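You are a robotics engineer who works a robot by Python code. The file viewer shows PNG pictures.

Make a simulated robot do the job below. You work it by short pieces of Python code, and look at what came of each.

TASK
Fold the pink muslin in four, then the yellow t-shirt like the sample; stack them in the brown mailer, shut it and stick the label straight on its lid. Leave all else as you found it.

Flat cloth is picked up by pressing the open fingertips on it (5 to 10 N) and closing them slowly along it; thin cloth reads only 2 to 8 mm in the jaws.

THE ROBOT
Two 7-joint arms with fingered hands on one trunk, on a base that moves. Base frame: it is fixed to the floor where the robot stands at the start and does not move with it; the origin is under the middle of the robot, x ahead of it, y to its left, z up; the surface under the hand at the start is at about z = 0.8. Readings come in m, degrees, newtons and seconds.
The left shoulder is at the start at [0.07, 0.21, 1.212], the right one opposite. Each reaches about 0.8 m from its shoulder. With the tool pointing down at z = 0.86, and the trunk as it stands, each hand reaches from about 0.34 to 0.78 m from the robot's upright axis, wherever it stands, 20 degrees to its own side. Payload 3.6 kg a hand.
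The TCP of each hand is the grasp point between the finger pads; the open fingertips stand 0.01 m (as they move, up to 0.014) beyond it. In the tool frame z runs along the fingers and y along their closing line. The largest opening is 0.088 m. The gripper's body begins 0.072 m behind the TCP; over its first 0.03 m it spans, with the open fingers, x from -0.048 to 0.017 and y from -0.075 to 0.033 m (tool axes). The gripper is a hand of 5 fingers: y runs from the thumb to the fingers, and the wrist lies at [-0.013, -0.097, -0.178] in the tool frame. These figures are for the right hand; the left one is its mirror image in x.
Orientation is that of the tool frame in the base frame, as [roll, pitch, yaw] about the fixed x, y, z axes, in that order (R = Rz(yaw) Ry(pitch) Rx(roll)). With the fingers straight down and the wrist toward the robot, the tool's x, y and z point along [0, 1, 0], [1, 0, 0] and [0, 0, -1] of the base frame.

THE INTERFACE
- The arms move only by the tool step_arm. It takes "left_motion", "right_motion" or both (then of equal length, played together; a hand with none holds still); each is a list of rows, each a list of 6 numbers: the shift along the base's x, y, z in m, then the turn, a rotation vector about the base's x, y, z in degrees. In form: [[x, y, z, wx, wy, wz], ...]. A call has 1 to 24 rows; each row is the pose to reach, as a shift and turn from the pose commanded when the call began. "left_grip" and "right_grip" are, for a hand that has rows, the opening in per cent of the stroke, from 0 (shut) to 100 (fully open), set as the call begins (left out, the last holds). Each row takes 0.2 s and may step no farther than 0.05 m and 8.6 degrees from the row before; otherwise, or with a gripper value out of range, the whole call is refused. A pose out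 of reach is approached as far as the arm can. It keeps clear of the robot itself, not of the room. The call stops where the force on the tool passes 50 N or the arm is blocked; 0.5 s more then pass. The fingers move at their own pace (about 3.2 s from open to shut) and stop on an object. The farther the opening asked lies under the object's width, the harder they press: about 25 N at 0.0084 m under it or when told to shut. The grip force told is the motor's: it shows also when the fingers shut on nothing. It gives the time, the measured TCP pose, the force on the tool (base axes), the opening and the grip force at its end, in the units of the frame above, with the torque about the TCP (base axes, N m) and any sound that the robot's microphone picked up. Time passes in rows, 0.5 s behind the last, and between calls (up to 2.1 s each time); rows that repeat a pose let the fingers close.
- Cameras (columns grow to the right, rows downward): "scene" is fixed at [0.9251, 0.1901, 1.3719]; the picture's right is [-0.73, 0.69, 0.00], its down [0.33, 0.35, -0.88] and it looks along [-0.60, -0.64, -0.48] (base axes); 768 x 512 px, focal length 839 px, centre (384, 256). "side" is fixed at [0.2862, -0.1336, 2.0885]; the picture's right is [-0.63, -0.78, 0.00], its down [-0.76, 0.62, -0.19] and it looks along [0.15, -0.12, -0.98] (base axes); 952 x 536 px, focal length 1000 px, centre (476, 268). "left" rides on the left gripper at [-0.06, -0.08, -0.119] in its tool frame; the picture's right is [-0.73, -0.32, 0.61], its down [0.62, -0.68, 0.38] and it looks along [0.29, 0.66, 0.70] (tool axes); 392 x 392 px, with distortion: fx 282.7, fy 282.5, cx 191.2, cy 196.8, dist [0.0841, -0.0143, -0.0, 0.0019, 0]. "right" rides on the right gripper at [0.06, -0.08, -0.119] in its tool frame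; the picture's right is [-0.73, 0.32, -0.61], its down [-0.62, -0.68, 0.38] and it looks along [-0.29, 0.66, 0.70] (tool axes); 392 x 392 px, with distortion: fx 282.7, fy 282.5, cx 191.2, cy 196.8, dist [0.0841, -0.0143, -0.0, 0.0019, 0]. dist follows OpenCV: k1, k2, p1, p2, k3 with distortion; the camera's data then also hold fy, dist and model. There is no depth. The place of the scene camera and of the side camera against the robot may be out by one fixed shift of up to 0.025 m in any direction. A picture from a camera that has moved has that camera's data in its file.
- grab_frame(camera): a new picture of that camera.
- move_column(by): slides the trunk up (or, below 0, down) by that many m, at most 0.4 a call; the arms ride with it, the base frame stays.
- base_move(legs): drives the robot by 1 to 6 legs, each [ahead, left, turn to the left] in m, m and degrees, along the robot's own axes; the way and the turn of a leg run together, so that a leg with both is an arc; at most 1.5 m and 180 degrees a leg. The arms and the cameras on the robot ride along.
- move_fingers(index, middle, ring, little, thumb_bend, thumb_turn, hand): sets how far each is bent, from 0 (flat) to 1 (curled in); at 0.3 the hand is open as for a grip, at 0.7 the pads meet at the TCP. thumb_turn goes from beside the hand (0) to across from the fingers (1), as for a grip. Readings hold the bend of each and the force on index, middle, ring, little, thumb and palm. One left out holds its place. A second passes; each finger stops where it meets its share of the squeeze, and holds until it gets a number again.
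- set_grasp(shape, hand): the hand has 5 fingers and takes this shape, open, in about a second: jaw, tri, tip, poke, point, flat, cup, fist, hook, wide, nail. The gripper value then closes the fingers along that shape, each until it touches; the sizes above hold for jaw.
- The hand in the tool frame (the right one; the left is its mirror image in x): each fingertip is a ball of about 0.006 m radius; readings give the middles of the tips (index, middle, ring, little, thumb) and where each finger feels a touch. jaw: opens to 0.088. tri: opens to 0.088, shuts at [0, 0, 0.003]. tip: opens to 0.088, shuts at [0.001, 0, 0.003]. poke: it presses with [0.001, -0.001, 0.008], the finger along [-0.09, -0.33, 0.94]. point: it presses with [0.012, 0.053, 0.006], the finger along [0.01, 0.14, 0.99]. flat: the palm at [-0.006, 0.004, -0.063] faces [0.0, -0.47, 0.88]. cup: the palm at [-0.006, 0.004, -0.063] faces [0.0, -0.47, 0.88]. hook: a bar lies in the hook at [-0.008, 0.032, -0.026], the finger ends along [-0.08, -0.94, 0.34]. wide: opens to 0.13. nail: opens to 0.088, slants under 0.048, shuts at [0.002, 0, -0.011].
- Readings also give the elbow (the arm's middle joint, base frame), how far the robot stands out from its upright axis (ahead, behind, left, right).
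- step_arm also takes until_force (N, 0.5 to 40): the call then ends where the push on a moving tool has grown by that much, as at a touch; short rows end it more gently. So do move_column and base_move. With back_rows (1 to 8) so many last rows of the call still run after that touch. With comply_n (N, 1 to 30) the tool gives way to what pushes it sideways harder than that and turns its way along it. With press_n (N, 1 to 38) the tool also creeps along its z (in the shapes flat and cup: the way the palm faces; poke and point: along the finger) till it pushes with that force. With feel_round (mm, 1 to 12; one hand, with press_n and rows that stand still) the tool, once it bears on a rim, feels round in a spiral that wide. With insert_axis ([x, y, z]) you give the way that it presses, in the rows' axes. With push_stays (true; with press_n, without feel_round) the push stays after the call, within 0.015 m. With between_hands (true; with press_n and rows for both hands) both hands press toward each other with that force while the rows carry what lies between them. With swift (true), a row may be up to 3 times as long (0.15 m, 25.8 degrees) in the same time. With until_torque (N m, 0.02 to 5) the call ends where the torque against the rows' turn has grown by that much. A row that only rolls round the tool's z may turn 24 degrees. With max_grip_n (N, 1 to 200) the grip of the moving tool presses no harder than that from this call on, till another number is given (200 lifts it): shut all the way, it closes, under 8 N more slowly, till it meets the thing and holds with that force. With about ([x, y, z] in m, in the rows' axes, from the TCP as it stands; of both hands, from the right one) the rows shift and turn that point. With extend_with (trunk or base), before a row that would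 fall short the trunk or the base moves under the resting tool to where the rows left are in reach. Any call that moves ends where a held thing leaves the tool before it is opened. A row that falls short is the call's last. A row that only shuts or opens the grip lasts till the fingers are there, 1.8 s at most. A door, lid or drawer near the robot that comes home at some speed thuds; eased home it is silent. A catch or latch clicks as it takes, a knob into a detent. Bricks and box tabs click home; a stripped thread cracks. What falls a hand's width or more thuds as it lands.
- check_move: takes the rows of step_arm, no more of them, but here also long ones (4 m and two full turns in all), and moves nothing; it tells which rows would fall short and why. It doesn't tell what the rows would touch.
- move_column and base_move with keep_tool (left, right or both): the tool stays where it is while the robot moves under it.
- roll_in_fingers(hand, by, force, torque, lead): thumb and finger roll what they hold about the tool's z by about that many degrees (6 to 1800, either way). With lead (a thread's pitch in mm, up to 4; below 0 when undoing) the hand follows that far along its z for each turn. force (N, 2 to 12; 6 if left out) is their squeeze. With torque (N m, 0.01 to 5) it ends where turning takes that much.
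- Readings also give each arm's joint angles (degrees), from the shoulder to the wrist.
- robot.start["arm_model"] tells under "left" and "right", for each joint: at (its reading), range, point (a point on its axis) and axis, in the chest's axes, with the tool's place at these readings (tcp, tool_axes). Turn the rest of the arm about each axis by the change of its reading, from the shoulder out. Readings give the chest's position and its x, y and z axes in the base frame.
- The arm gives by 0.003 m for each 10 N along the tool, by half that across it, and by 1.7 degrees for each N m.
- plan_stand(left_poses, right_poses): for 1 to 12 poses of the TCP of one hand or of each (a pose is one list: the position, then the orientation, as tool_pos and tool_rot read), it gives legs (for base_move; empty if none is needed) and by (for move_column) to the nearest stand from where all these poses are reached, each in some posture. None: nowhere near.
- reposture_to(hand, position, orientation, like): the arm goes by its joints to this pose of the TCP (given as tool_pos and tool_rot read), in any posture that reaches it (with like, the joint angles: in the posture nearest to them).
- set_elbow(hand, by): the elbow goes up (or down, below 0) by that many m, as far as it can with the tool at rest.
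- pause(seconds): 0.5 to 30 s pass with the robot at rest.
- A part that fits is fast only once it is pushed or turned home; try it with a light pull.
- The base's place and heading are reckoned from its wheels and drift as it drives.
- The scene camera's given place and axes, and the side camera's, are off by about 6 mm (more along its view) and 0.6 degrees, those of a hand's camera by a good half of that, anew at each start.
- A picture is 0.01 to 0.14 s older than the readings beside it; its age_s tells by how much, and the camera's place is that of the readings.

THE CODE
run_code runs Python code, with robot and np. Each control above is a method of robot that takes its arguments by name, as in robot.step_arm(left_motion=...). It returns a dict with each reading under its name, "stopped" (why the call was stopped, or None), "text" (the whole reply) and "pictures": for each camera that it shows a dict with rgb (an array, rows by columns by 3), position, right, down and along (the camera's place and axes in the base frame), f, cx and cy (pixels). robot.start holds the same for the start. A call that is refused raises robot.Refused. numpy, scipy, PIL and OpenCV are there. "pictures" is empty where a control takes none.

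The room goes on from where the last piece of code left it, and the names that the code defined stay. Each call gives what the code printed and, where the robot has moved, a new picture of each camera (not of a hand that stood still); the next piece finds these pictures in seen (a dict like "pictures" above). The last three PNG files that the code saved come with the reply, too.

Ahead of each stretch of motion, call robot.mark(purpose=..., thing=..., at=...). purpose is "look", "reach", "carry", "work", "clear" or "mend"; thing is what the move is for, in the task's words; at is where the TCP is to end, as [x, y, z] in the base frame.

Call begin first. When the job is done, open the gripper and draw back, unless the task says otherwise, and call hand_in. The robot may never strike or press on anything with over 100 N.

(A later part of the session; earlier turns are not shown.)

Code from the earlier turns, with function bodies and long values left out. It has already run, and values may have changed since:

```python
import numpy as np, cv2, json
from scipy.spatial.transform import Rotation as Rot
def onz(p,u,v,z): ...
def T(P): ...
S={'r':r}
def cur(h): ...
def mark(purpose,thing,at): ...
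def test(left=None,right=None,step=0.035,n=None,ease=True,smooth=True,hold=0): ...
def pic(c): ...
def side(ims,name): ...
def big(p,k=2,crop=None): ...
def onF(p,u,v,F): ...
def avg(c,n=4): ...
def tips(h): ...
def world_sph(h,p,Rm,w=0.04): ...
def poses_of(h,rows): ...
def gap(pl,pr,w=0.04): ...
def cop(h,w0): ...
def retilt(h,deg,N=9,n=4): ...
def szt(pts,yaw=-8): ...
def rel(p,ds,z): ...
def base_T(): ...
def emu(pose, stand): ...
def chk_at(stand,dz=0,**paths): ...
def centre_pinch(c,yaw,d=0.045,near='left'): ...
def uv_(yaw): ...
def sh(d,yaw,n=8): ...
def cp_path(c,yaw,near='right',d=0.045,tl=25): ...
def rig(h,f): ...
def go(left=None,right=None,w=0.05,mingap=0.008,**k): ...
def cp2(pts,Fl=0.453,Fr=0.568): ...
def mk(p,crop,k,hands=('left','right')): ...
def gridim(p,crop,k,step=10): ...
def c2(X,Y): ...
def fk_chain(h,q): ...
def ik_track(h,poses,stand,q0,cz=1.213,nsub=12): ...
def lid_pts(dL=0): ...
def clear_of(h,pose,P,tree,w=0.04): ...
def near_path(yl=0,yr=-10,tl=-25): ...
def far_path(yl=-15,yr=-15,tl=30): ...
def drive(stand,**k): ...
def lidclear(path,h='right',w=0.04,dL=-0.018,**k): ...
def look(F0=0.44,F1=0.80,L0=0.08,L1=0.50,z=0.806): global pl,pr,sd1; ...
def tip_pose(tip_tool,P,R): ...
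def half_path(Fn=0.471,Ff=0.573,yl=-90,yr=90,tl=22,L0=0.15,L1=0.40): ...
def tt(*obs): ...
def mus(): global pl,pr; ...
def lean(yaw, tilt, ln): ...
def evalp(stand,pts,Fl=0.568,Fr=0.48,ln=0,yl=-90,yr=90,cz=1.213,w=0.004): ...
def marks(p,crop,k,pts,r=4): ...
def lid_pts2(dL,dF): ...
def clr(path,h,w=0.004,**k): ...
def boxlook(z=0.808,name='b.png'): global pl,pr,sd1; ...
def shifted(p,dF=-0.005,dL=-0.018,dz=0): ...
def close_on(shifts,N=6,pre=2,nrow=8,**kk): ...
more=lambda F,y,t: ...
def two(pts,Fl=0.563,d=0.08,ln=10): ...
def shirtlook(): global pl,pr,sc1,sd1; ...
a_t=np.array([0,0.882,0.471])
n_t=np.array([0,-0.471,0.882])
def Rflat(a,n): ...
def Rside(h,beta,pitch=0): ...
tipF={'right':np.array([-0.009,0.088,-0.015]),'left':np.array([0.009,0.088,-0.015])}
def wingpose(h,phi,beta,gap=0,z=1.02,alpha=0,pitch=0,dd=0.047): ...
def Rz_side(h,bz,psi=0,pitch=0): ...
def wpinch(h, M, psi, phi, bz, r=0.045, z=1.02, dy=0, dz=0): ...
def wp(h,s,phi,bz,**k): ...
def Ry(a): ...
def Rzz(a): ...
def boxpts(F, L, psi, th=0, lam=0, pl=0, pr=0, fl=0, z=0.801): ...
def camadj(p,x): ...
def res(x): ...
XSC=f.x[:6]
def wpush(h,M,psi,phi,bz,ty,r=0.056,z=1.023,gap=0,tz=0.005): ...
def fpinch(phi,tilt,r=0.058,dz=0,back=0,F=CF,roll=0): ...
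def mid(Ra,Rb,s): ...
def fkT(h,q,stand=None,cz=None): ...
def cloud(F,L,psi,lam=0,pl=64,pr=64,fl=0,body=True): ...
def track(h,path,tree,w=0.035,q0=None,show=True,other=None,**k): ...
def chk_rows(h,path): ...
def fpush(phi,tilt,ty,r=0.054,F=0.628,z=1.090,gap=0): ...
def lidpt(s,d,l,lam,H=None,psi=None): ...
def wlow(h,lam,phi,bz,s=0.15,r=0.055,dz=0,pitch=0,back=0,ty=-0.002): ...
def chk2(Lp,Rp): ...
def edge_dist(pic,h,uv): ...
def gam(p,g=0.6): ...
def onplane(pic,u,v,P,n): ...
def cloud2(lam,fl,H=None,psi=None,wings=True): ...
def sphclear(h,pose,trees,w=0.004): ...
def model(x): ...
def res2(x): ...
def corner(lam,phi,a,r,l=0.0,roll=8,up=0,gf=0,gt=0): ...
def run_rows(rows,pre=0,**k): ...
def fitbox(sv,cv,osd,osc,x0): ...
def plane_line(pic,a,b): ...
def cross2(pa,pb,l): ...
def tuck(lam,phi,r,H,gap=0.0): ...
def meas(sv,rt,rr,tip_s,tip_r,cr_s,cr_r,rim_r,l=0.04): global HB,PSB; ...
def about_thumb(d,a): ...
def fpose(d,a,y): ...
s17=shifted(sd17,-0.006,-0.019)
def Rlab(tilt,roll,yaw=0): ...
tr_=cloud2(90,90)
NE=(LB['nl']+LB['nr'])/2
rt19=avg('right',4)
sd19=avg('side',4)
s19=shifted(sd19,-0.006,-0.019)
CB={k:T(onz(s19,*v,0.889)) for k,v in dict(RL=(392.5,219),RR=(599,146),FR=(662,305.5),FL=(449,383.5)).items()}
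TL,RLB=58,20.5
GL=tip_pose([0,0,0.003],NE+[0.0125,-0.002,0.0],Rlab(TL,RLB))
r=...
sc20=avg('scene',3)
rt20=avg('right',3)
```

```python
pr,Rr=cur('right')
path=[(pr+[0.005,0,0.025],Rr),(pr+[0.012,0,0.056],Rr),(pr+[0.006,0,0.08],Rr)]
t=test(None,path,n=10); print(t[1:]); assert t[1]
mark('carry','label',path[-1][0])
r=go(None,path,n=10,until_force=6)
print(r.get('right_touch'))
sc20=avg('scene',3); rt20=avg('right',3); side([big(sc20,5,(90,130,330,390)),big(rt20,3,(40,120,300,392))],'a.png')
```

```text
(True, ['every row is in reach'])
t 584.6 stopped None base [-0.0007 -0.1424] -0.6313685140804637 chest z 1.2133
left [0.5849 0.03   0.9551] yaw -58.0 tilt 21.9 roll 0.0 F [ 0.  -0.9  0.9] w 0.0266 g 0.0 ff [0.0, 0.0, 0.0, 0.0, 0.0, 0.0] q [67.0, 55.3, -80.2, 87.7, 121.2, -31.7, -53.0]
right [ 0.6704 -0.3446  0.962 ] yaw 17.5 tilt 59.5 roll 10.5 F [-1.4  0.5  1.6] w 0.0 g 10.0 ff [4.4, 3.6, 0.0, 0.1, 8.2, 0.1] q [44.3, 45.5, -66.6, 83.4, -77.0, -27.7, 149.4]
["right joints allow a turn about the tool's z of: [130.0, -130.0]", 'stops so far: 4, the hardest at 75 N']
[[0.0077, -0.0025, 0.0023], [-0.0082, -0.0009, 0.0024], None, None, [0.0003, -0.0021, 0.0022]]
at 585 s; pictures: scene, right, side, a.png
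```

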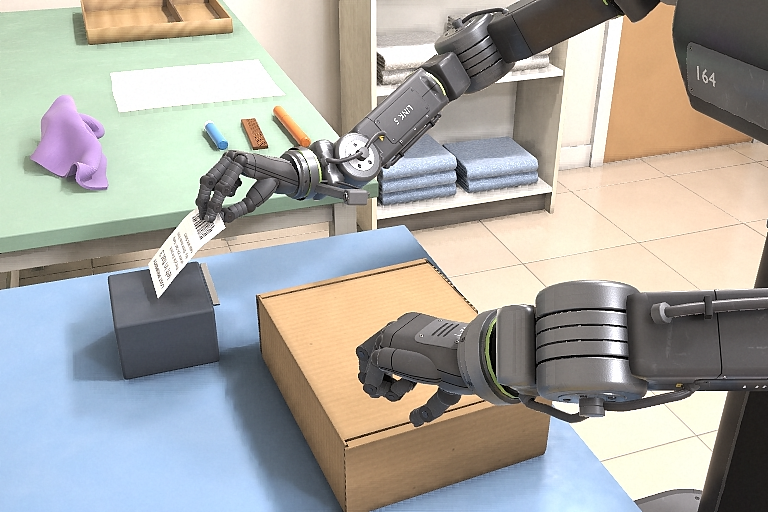

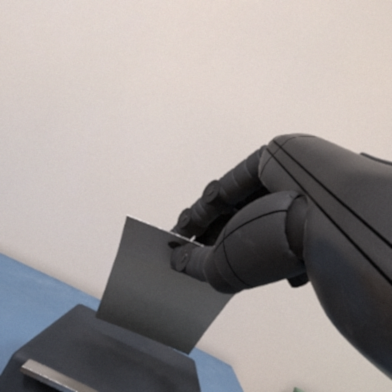

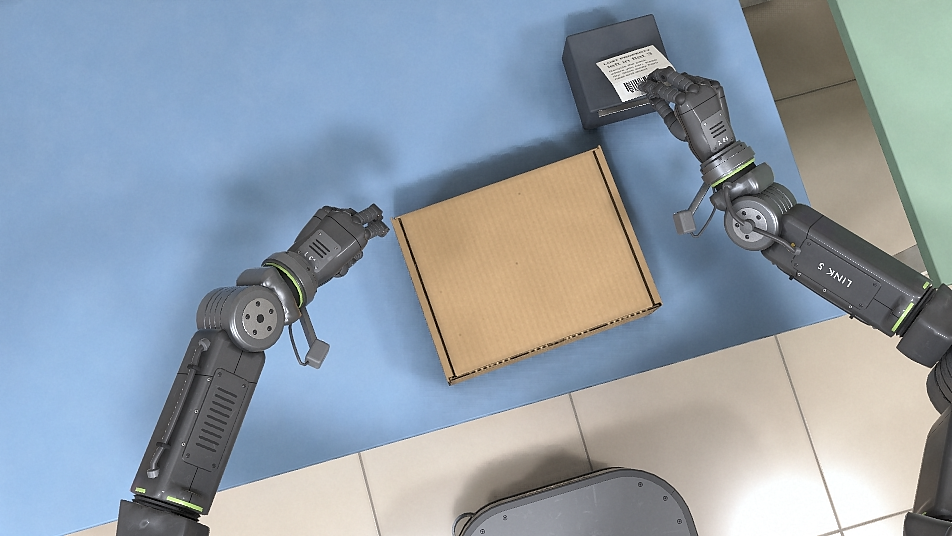

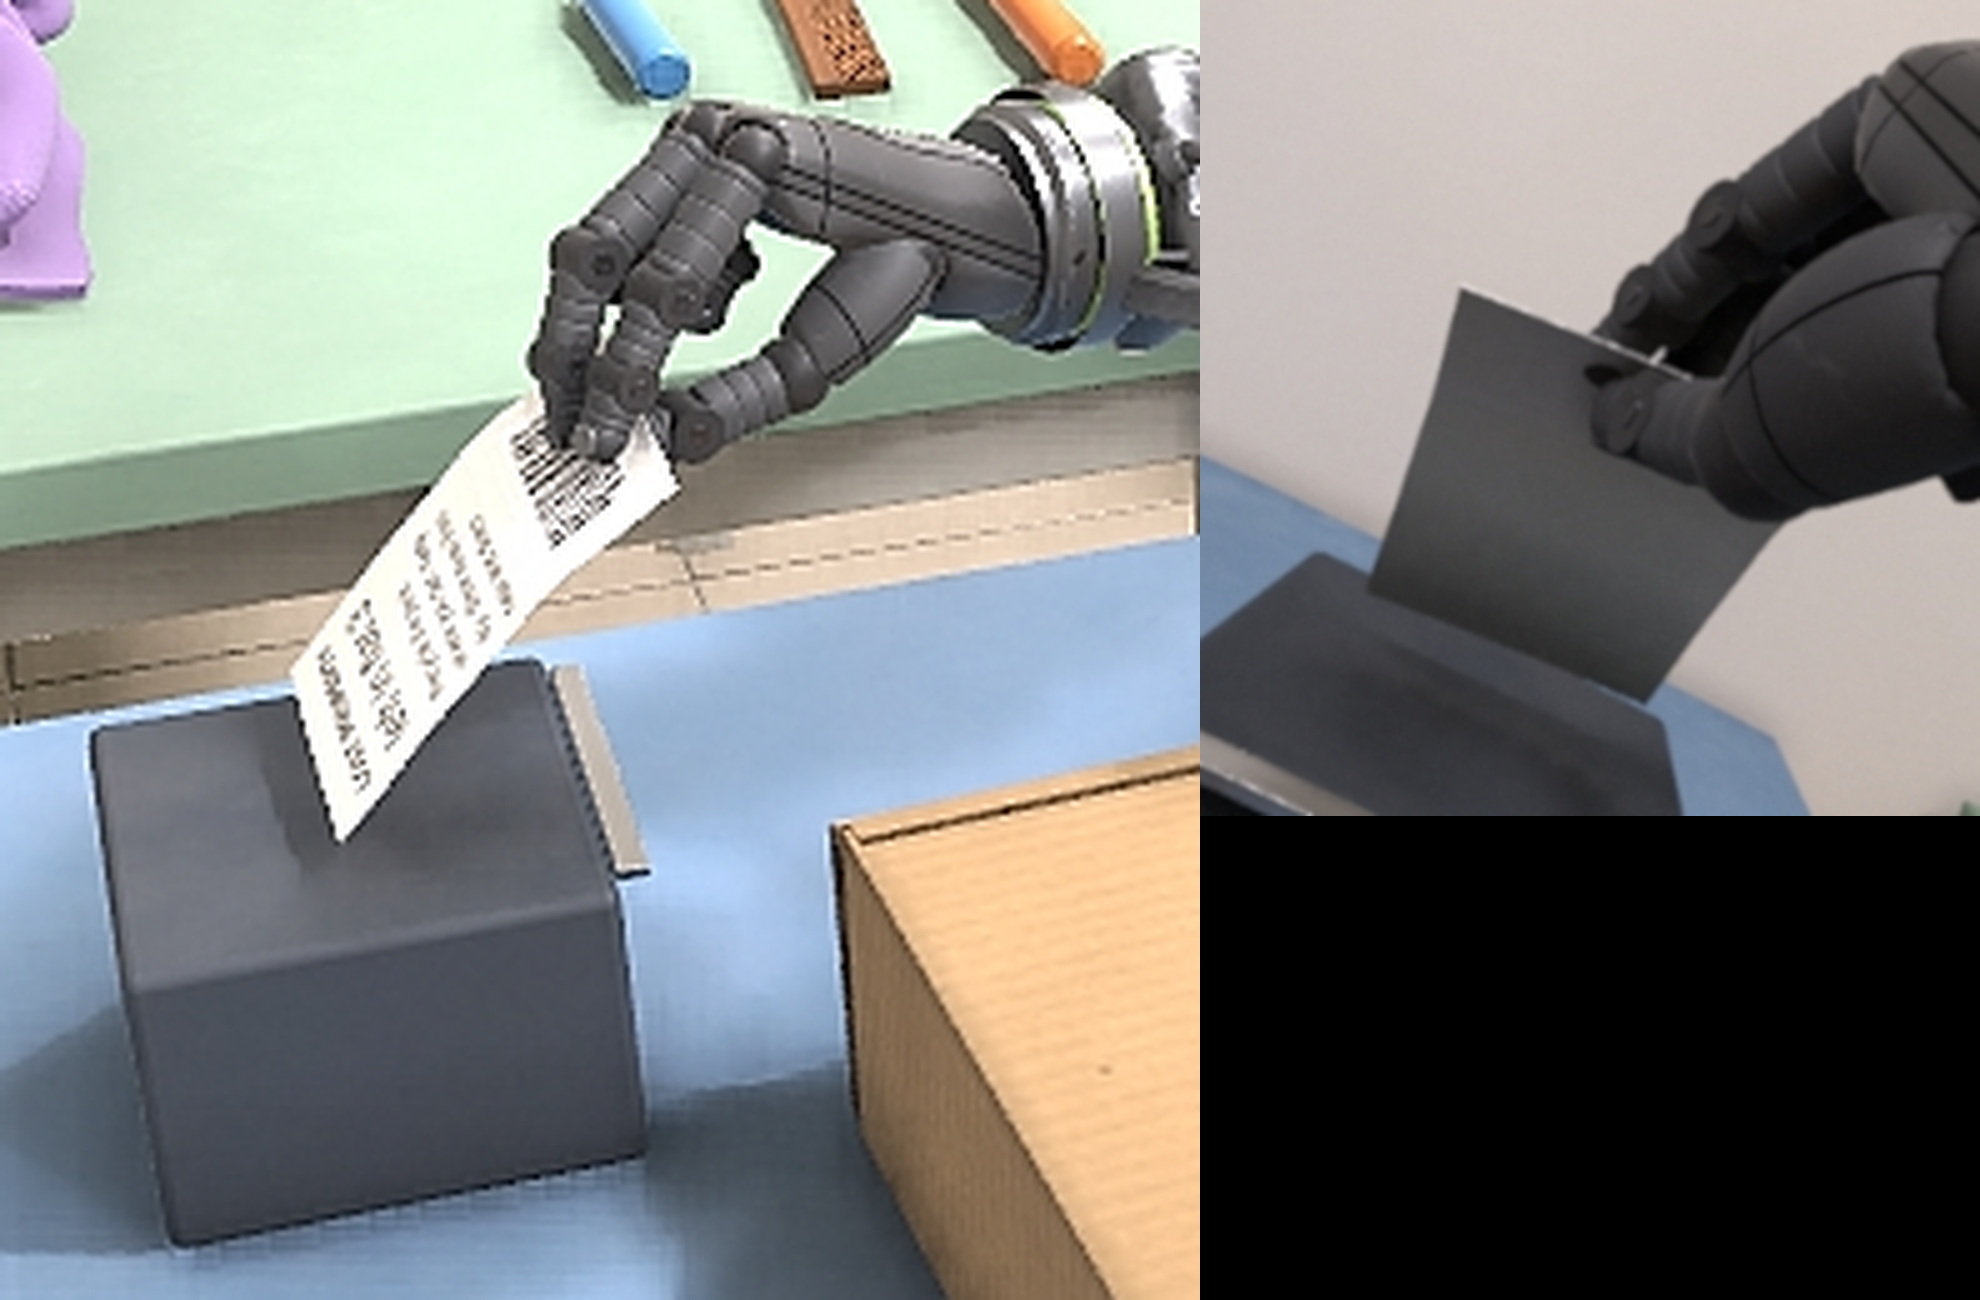

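```python
sd20=avg('side',4); s20=shifted(sd20,-0.006,-0.019); c20=camadj(sc20,XSC)
side([gridim(sd20,(585,35,690,115),10,step=5)],'a.png')
obs=dict(fl=((596,63.5),(158.5,298),(96,317.5)),fr=((652.5,45.5),(148,264),(188.5,354)),nl=((622.5,101.5),(226,227),(127,215.5)))
LC={}
for k,(a,b,c) in obs.items():
    LC[k]=tt((s20,*a),(c20,*b),(rt20,*c))[0]; print(k,tt((s20,*a),(c20,*b),(rt20,*c)),tt((s20,*a),(c20,*b))[0],tt((s20,*a),(rt20,*c))[0])
e=LC['fl']-LC['fr']; print('far edge yaw',np.degrees(np.arctan2(-e[0],e[1])),'roll',np.degrees(np.arcsin(e[2]/np.linalg.norm(e))),np.linalg.norm(e))
e2=LC['fl']-LC['nl']; print('left edge yaw',np.degrees(np.arctan2(e2[1],e2[0])),'slope',np.degrees(np.arcsin(e2[2]/np.linalg.norm(e2))),np.linalg.norm(e2))
print(cur('right')[0])
# lid edges in the same side picture
g=cv2.cvtColor(np.uint8(sd20['rgb']),cv2.COLOR_RGB2GRAY).astype(float)
from scipy.ndimage import map_coordinates
def darkline(a,b):
    a=np.array(a,float);b=np.array(b,float);d=(b-a)/np.linalg.norm(b-a);n=np.array([-d[1],d[0]]);out=[]
    for s in np.linspace(0.08,0.92,30):
        o=np.linspace(-3,3,31);p=a+s*(b-a);v=map_coordinates(g,[p[1]+o*n[1],p[0]+o*n[0]],order=1);w=np.clip(np.median(v)-v,0,None)**2
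        q=p+n*(w@o/w.sum());out.append(T(onz(s20,q[0],q[1],0.888)))
    out=np.array(out);k=np.polyfit(out[:,0],out[:,1],1);return np.degrees(np.arctan(k[0])),out.mean(0)
print(darkline((399,217),(454,377)),darkline((593,150),(654,305)))
```

```text
fl (array([ 0.7431, -0.3106,  0.889 ]), array([0.0027, 0.0022, 0.0036])) [ 0.7425 -0.3074  0.8899] [ 0.7448 -0.311   0.8891]
fr (array([ 0.7452, -0.3849,  0.8941]), array([0.002 , 0.002 , 0.0032])) [ 0.7453 -0.3828  0.8936] [ 0.7453 -0.3851  0.8954]
nl (array([ 0.6612, -0.3076,  0.9653]), array([0.0017, 0.002 , 0.002 ])) [ 0.6611 -0.306   0.9654] [ 0.6627 -0.3078  0.9658]
far edge yaw 1.6189651834107495 roll -3.9250976283938184 0.0745044293985264
left edge yaw -2.0978085861921514 slope -42.95351941937003 0.11197455068005409
[ 0.6704 -0.3446  0.962 ]
(np.float64(4.014781486537186), array([ 0.5128, -0.0225,  0.888 ])) (np.float64(3.966658124725232), array([ 0.5309, -0.2783,  0.888 ]))
at 585 s; pictures: a.png
```

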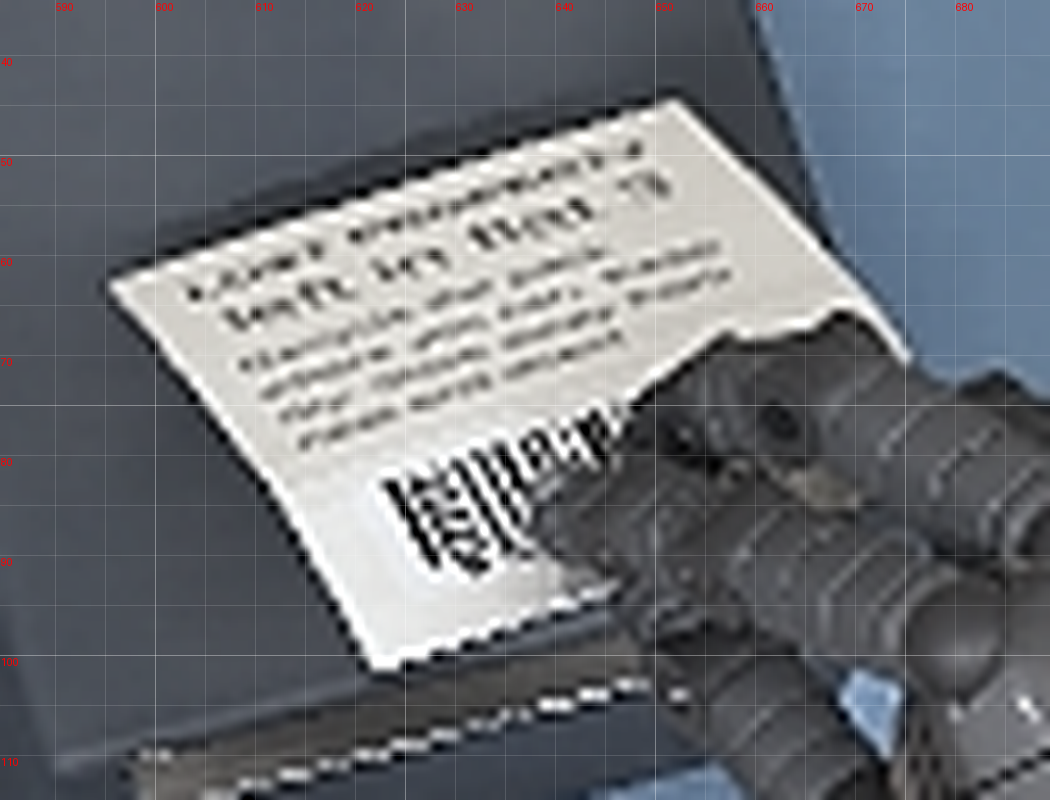

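```python
PSB=4.0; Q=Rzz(PSB); LCEN=np.array([0.5218,-0.1504,0.888])
pr,Rr=cur('right'); FE=(LC['fl']+LC['fr'])/2; fe_tool=Rr.T@(FE-pr)
Rn=Rzz(2.6)@Rot.from_euler('x',3.3,degrees=True).as_matrix()@Rr
FET=LCEN+Q@[0.057,0,0]
HOVL=(FET+[0,0,0.011]-Rn@fe_tool,Rn); print(HOVL[0])
path=[(np.array([0.625,-0.29,0.985]),mid(Rr,Rn,0.3)),(np.array([0.53,-0.175,0.985]),Rn),HOVL]
t=test(None,path,step=0.025); print(t[1:],len(t[0]['right_motion'])); assert t[1]
print(min(gap(cur('left'),p,0.03)[0] for p in poses_of('right',t[0]['right_motion'])))
mark('carry','label',HOVL[0])
r=go(None,path,step=0.025)
S['r']=robot.set_grasp(shape='flat',hand='left')
sd21=avg('side',4); s21=shifted(sd21,-0.006,-0.019); sc21=avg('scene',4); c21=camadj(sc21,XSC); rt21=avg('right',4); lf21=avg('left',4)
side([gridim(sd21,(460,190,590,300),8,step=5)],'a.png'); side([gridim(sc21,(310,210,480,370),5),gridim(rt21,(70,190,260,392),4)],'b.png')
```

```text
[ 0.505  -0.1507  0.9695]
(True, ['every row is in reach']) 13
0.158
t 587.6 stopped None base [-0.0007 -0.1424] -0.6313685140804637 chest z 1.2138
left [0.5849 0.0304 0.9551] yaw -58.0 tilt 21.9 roll 0.0 F [ 0.1 -1.   1.2] w 0.0266 g 0.1 ff [0.0, 0.0, 0.1, 0.1, 0.0, 0.0] q [67.0, 55.2, -80.1, 87.6, 121.2, -31.7, -53.1]
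right [ 0.5045 -0.15    0.97  ] yaw 20.1 tilt 60.5 roll 13.5 F [-1.   0.3  2.9] w 0.0 g 9.7 ff [4.2, 3.5, 0.0, 0.0, 8.0, 0.1] q [33.4, 34.6, -75.6, 115.0, -58.4, -55.9, 108.7]
["right joints allow a turn about the tool's z of: [80.0, -150.0]", 'stops so far: 4, the hardest at 75 N']
at 588 s; pictures: scene, right, left, side, a.png, b.png
```

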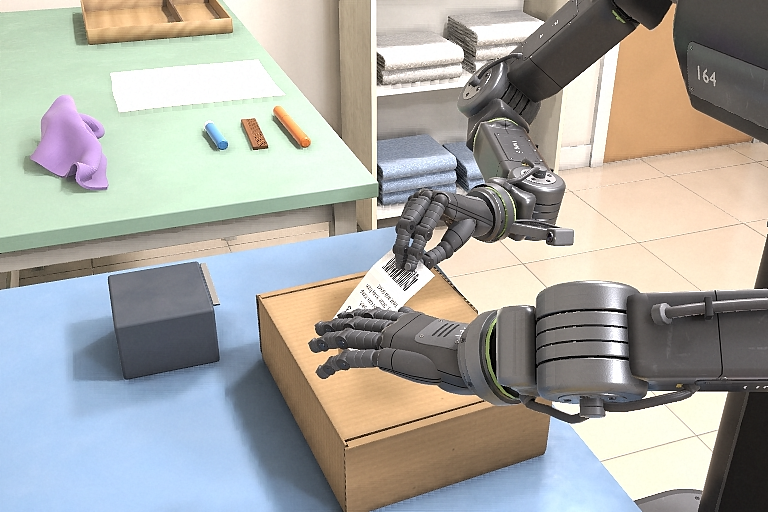

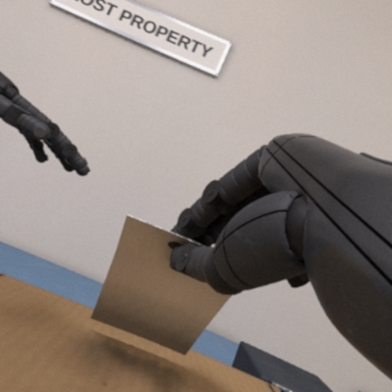

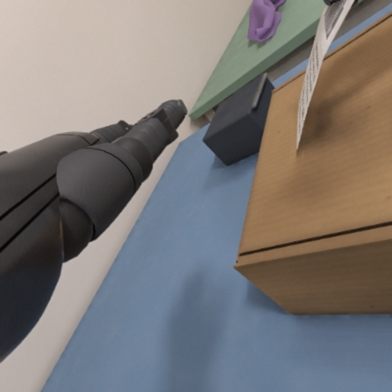

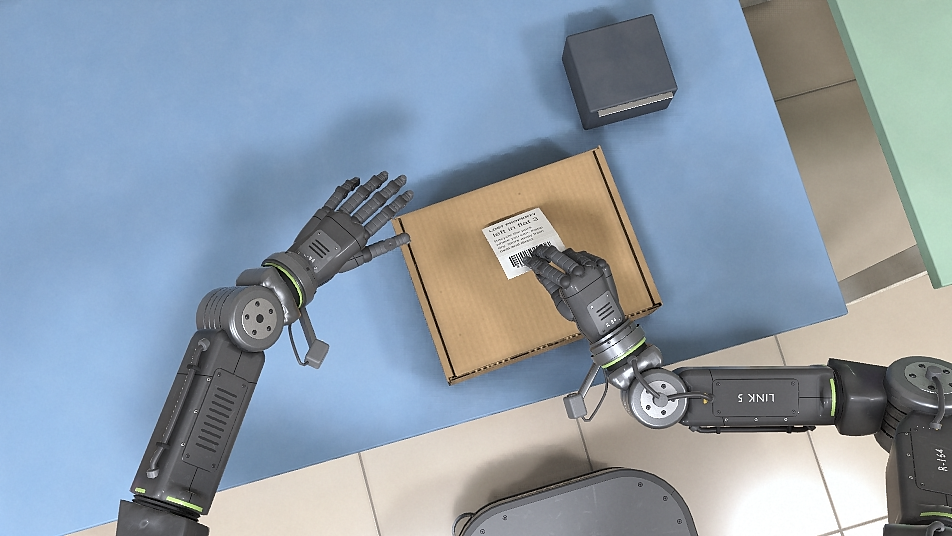

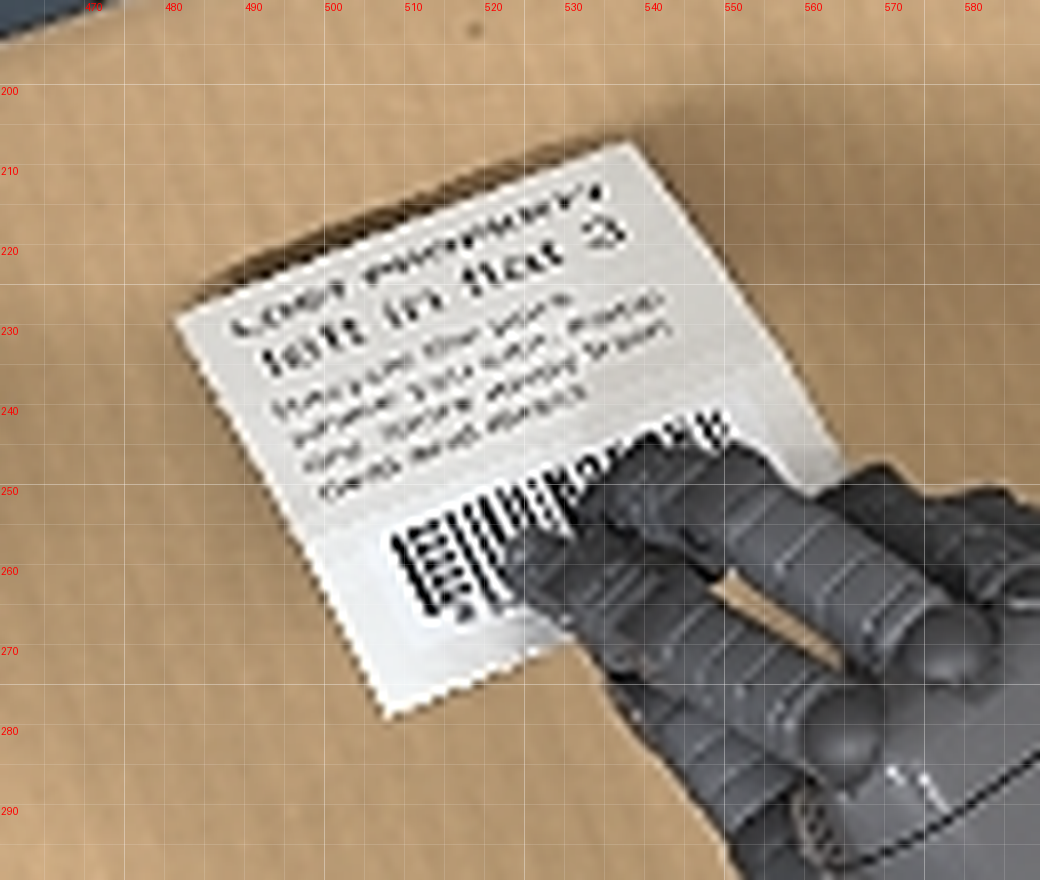

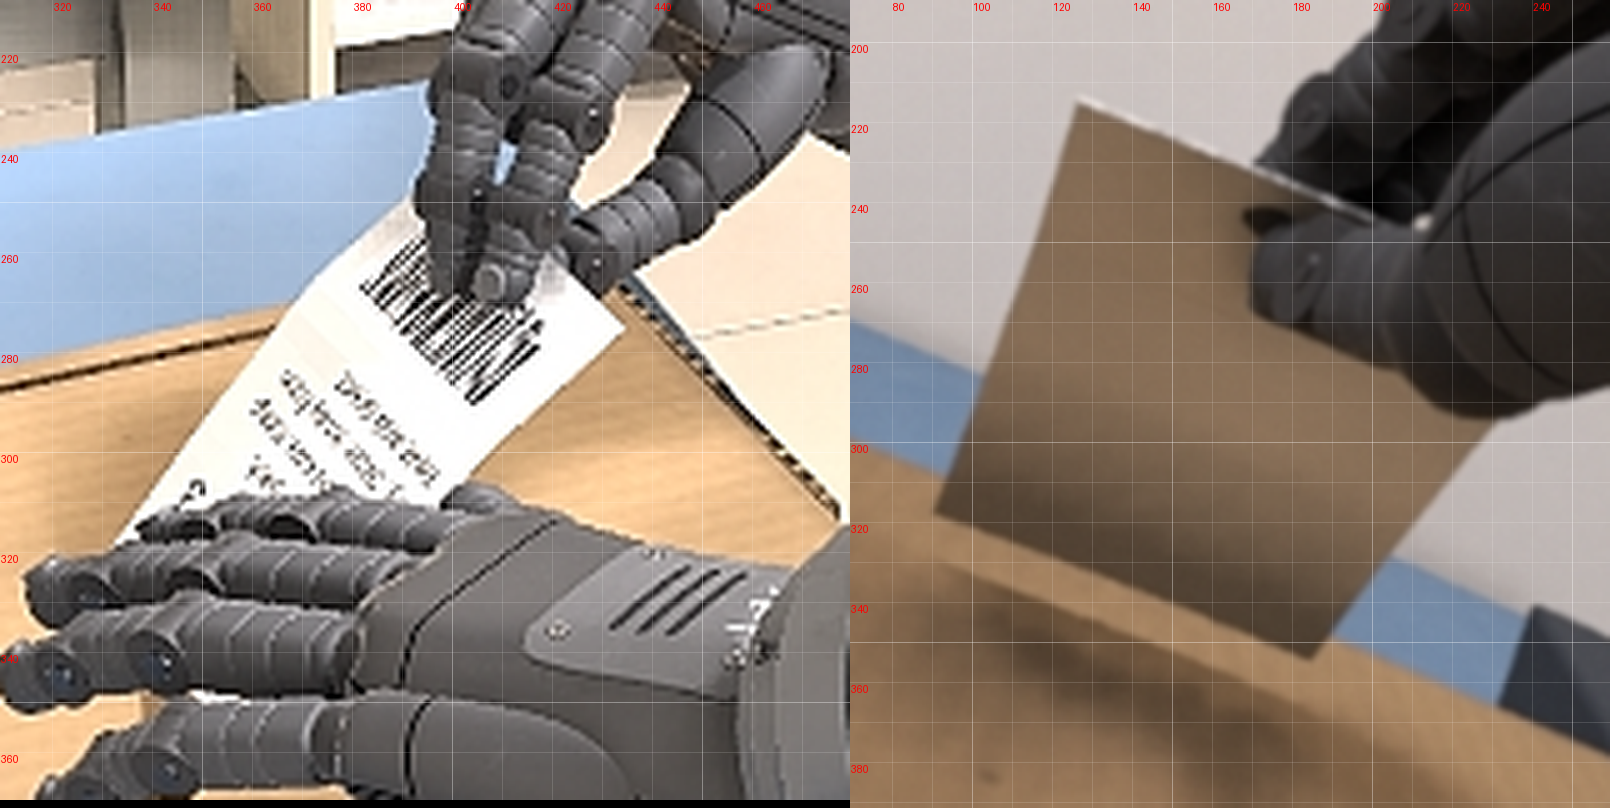

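```python
fl=tt((s21,481.3,229),(rt21,90.5,318))[0]; fr=tt((s21,538,207),(rt21,184.7,354.7))[0]; nl=tt((s21,507.8,279.5),(rt21,126.3,214.5),(c21,434.5,275))[0]
print(fl,fr,nl,tt((s21,481.3,229),(lf21,296.5,152)))
e=fl-fr; print('far edge yaw',np.degrees(np.arctan2(-e[0],e[1])),'roll',np.degrees(np.arcsin(e[2]/np.linalg.norm(e))),np.linalg.norm(e))
e2=fl-nl; print('left edge yaw',np.degrees(np.arctan2(e2[1],e2[0])),np.linalg.norm(e2))
a=T(onz(s21,481.3,229,0.9)); b=T(onz(s21,538,207,0.9)); print('yaw if level',np.degrees(np.arctan2(b[0]-a[0],a[1]-b[1])))
a=T(onz(s21,392.5,219,0.889)); b=T(onz(s21,599,146,0.889)); print('box rear yaw',np.degrees(np.arctan2(b[0]-a[0],a[1]-b[1])))
print('mid',(fl+fr)/2,'target',FET)
print(S['r']['left_fingertips'],a_t,n_t)
```

```text
[ 0.5735 -0.1088  0.8994] [ 0.5811 -0.1831  0.9   ] [ 0.4922 -0.1157  0.9761] (array([ 0.5768, -0.1079,  0.8958]), array([0.0027, 0.0027]))
far edge yaw 5.840359535884852 roll -0.46027305706137883 0.07469009305122067
left edge yaw 4.851116095301561 0.11198298977969823
yaw if level 6.041829616489727
box rear yaw 4.419127692305088
mid [ 0.5773 -0.1459  0.8997] target [ 0.5787 -0.1464  0.888 ]
[[-0.0103, 0.0791, -0.0187], [0.0091, 0.0858, -0.0122], [0.0268, 0.0779, -0.0156], [0.0469, 0.0549, -0.0221], [-0.0402, 0.0448, -0.0392]] [0.    0.882 0.471] [ 0.    -0.471  0.882]
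at 588 s; pictures: none, as the robot has not moved
```

```python
pr,Rr=cur('right'); FE=(fl+fr)/2; Rn=Rzz(-1.4)@Rr; PSB=4.1; Q=Rzz(PSB)
pc=pr+Rr@[0,0,0.003]; v0=Q.T@(Rzz(-1.4)@(pc-FE)); print(np.round(v0,4))
def lp(x,h): return tip_pose([0,0,0.003],FET+Q@[-x,v0[1],h],Rn)
Rp=[lp(-v0[0],v0[2]+0.004),lp(-v0[0]+0.001,v0[2]-0.001),lp(0.0815,0.056),lp(0.0888,0.044),lp(0.0935,0.031),lp(0.0958,0.020)]
def Lflat(pitch,yaw=-72):
    a=Rzz(yaw)@Ry(pitch)@[1,0,0]; return Rflat(a,[0,0,-1])
def lpress(df,dl,h,pitch=7): return tip_pose(tipF['left'],LCEN+Q@[df,dl,0.006+h],Lflat(pitch))
LH=lpress(0.045,0.075,0.035)
pl,Rl=cur('left')
Lp=[(pl+(LH[0]-pl)*s,mid(Rl,LH[1],s)) for s in np.linspace(1/6,1,6)]
t=test(Lp,Rp,n=14); print(t[1:],LH[0],gap(LH,Rp[-1],0.004)); assert t[1]
trl=cloud2(90,90,H=np.array([0.627,-0.1435,0.889]),psi=4.1); print(sphclear('right',Rp[-1],trl,0.002),sphclear('left',LH,trl,0.088))
mark('work','label',Rp[-1][0])
r=go(Lp,Rp,n=14,w=0.03,until_force=8)
sc22=avg('scene',3); rt22=avg('right',3); lf22=avg('left',3); side([big(sc22,4,(300,230,520,400)),big(gam(rt22),2),big(lf22,2)],'a.png')
```

```text
[-0.0703  0.004   0.069 ]
(True, ['every row is in reach']) [ 0.5291 -0.0022  0.8833] (0.121, 14, 16)
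[(0.011, 29), (0.006, 31), (0.009, 30)] [(0.014, 24), (0.003, 20), (0.112, 12)]
t 593.8 stopped None base [-0.0007 -0.1424] -0.6313685140804637 chest z 1.2134
left [ 0.5289 -0.0013  0.8832] yaw -71.9 tilt 21.3 roll 0.3 F [ 0.3 -0.3  1.2] w 0.0806 g 0.1 ff [0.0, 0.0, 0.0, 0.1, 0.0, 0.0] q [56.1, 52.1, -77.2, 87.0, 126.9, -36.7, -72.2]
right [ 0.4803 -0.1509  0.9091] yaw 19.0 tilt 60.5 roll 13.5 F [-2.   1.   2.2] w 0.0 g 10.7 ff [3.8, 3.7, 0.0, 0.0, 7.9, 0.1] q [27.3, 32.9, -78.8, 108.1, -70.5, -58.0, 117.6]
["left joints allow a turn about the tool's z of: [110.0, -20.0]", "right joints allow a turn about the tool's z of: [90.0, -140.0]", 'stops so far: 4, the hardest at 75 N']
at 594 s; pictures: scene, right, left, side
```

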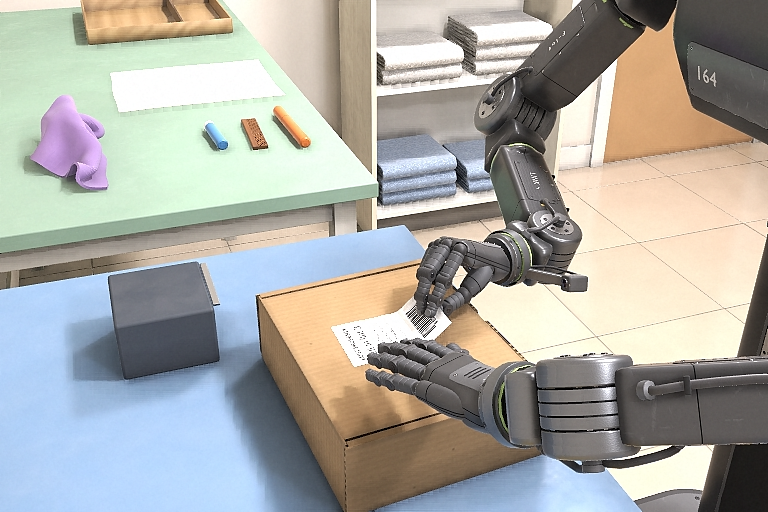

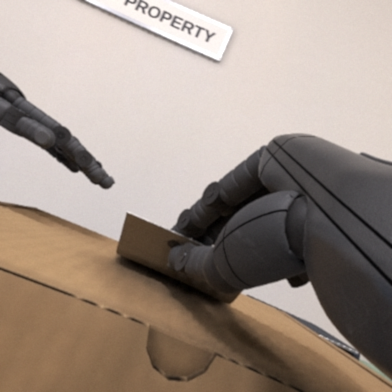

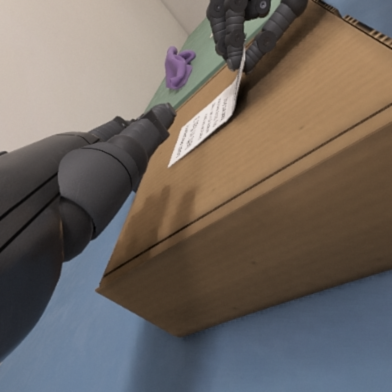

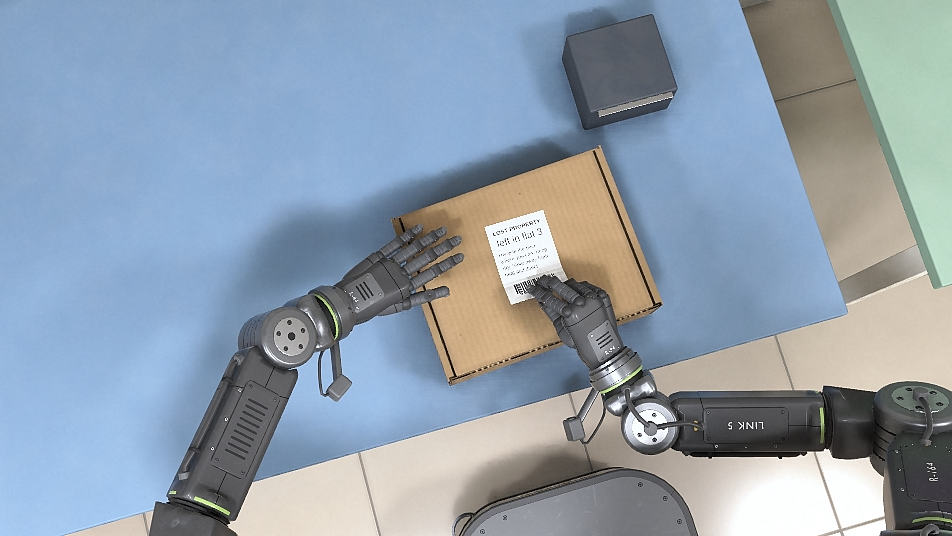

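```python
sd22=avg('side',5); s22=shifted(sd22,-0.006,-0.019)
def edgeline(sv,a,b,z,ch=2):
    g=np.asarray(sv['rgb'])[...,ch].astype(float)
    a=np.array(a,float);b=np.array(b,float);d=(b-a)/np.linalg.norm(b-a);n=np.array([-d[1],d[0]]);out=[]
    for s in np.linspace(0.1,0.9,40):
        o=np.linspace(-3,3,61);p=a+s*(b-a);v=map_coordinates(g,[p[1]+o*n[1],p[0]+o*n[0]],order=1);w=np.abs(np.gradient(v))**2
        q=p+n*(w@o/w.sum());out.append(T(onz(sv,q[0],q[1],z)))
    out=np.array(out)[:,:2];m=out.mean(0);u=np.linalg.svd(out-m)[2][0];an=np.degrees(np.arctan2(u[1],u[0]));return round((an+45)%90-45,2),np.round(m,4)
print('far',edgeline(s22,(485,227),(542.5,209.5),0.888),'left',edgeline(s22,(485,227),(502,277),0.889),'right',edgeline(s22,(542.5,209.5),(560,258),0.889))
print('box rear',edgeline(s22,(440,202),(595,148),0.889,0),'right wall',edgeline(s22,(600,147),(662,304),0.889,0))
side([gridim(sd22,(470,195,600,320),8,step=5)],'b.png'); side([big(sc22,5,(300,230,520,400)),big(lf22,4,(140,0,310,190))],'c.png')
print(S['r']['left_fingertips']); print(np.round(tips('left'),3))
```

```text
far (np.float64(1.11), array([ 0.5789, -0.1516])) left (np.float64(1.59), array([ 0.5438, -0.114 ])) right (np.float64(1.62), array([ 0.5468, -0.1899]))
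box rear (np.float64(4.1), array([ 0.6302, -0.1714])) right wall (np.float64(4.0), array([ 0.5307, -0.2886]))
[[-0.0107, 0.0811, -0.0214], [0.009, 0.0897, -0.0166], [0.027, 0.0817, -0.0194], [0.0467, 0.0639, -0.03], [-0.0337, 0.0477, -0.0407]]
[[ 0.54  -0.069  0.933]
 [ 0.561 -0.072  0.931]
 [ 0.576 -0.059  0.931]
 [ 0.588 -0.033  0.935]
 [ 0.506 -0.04   0.938]]
at 594 s; pictures: b.png, c.png
```

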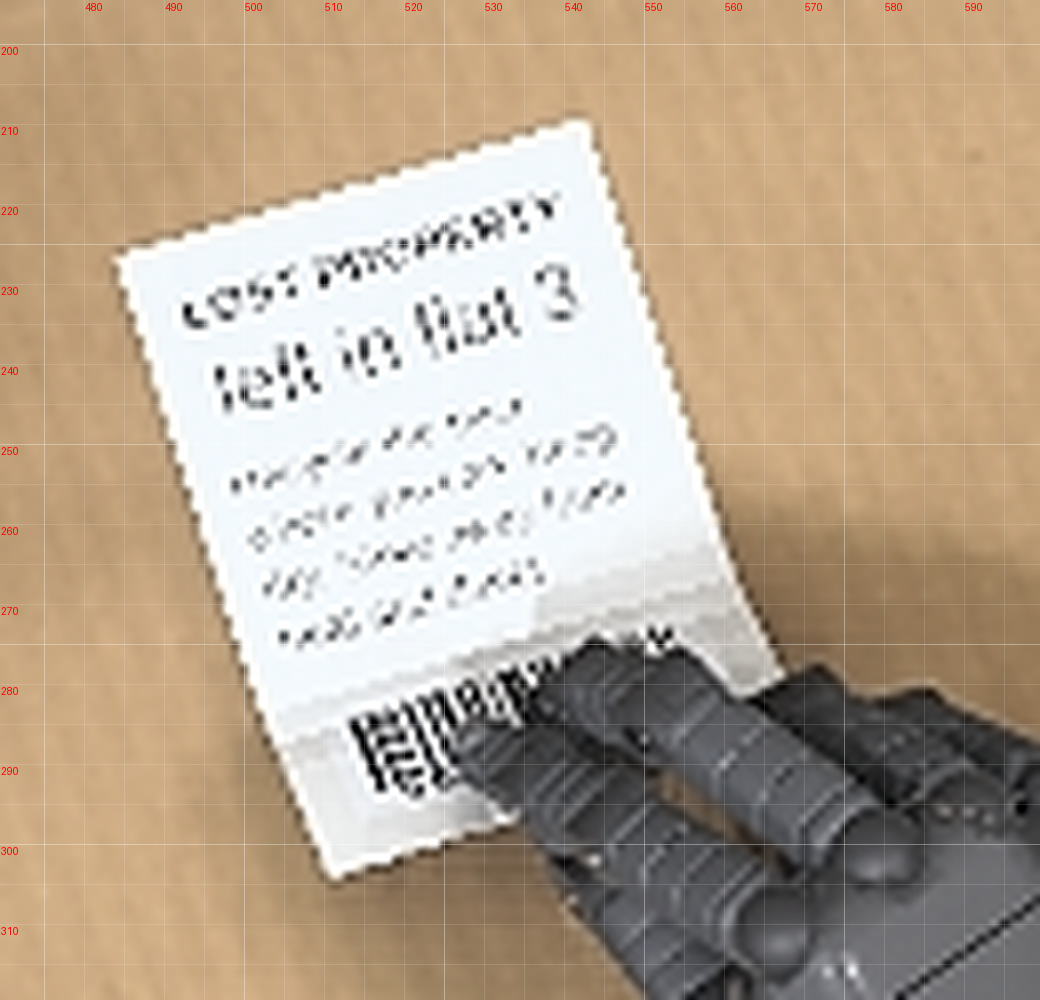

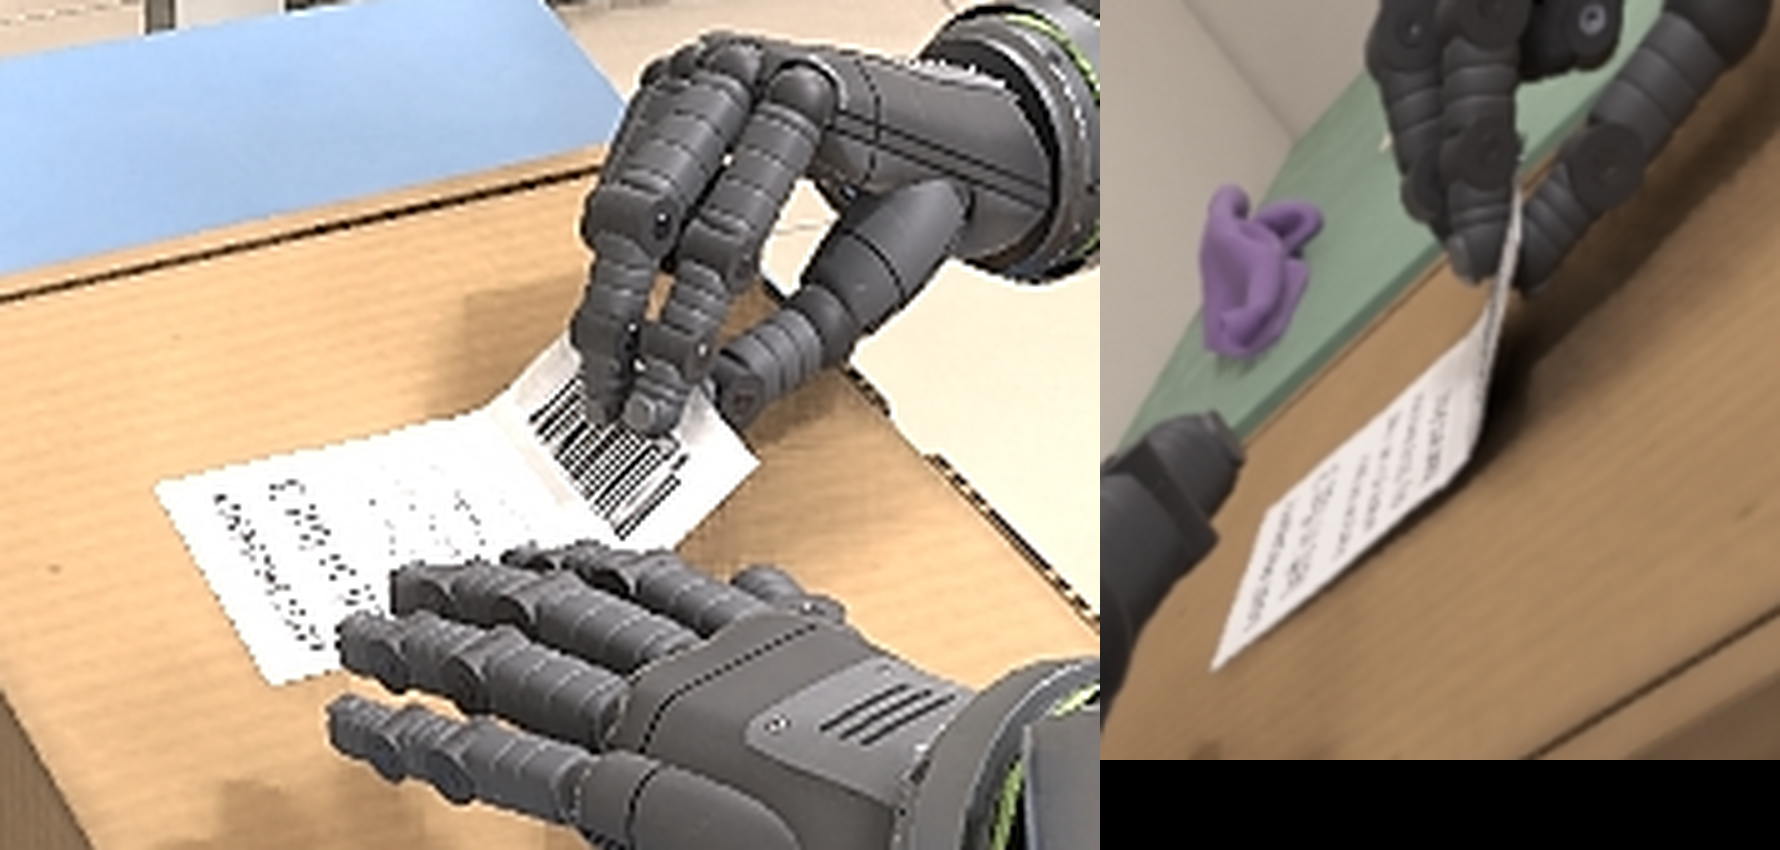

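```python
pr,Rr=cur('right'); pc=pr+Rr@[0,0,0.003]
tg=tip_pose([0,0,0.003],pc+[0,0,0.001],Rzz(2.7)@Rr)
mark('work','label',tg[0])
r=go(None,[tg],n=3,ease=False)
sd23=avg('side',5); s23=shifted(sd23,-0.006,-0.019)
side([gridim(sd23,(470,195,600,320),8,step=5)],'b.png')
```

```text
t 594.9 stopped None base [-0.0007 -0.1424] -0.6313685140804637 chest z 1.2138
left [ 0.5289 -0.0014  0.8832] yaw -71.9 tilt 21.3 roll 0.3 F [ 0.5 -0.3  1.2] w 0.0806 g 0.0 ff [0.0, 0.0, 0.0, 0.0, 0.0, 0.1] q [56.0, 52.1, -77.1, 87.0, 126.9, -36.7, -72.3]
right [ 0.4803 -0.1515  0.9096] yaw 21.6 tilt 60.8 roll 13.3 F [-0.9  1.1  1.9] w 0.0 g 10.1 ff [3.9, 3.9, 0.0, 0.1, 8.0, 0.1] q [28.9, 34.4, -80.2, 108.0, -71.3, -56.1, 120.1]
["right joints allow a turn about the tool's z of: [100.0, -260.0]", 'stops so far: 4, the hardest at 75 N']
at 595 s; pictures: scene, side, b.png
```

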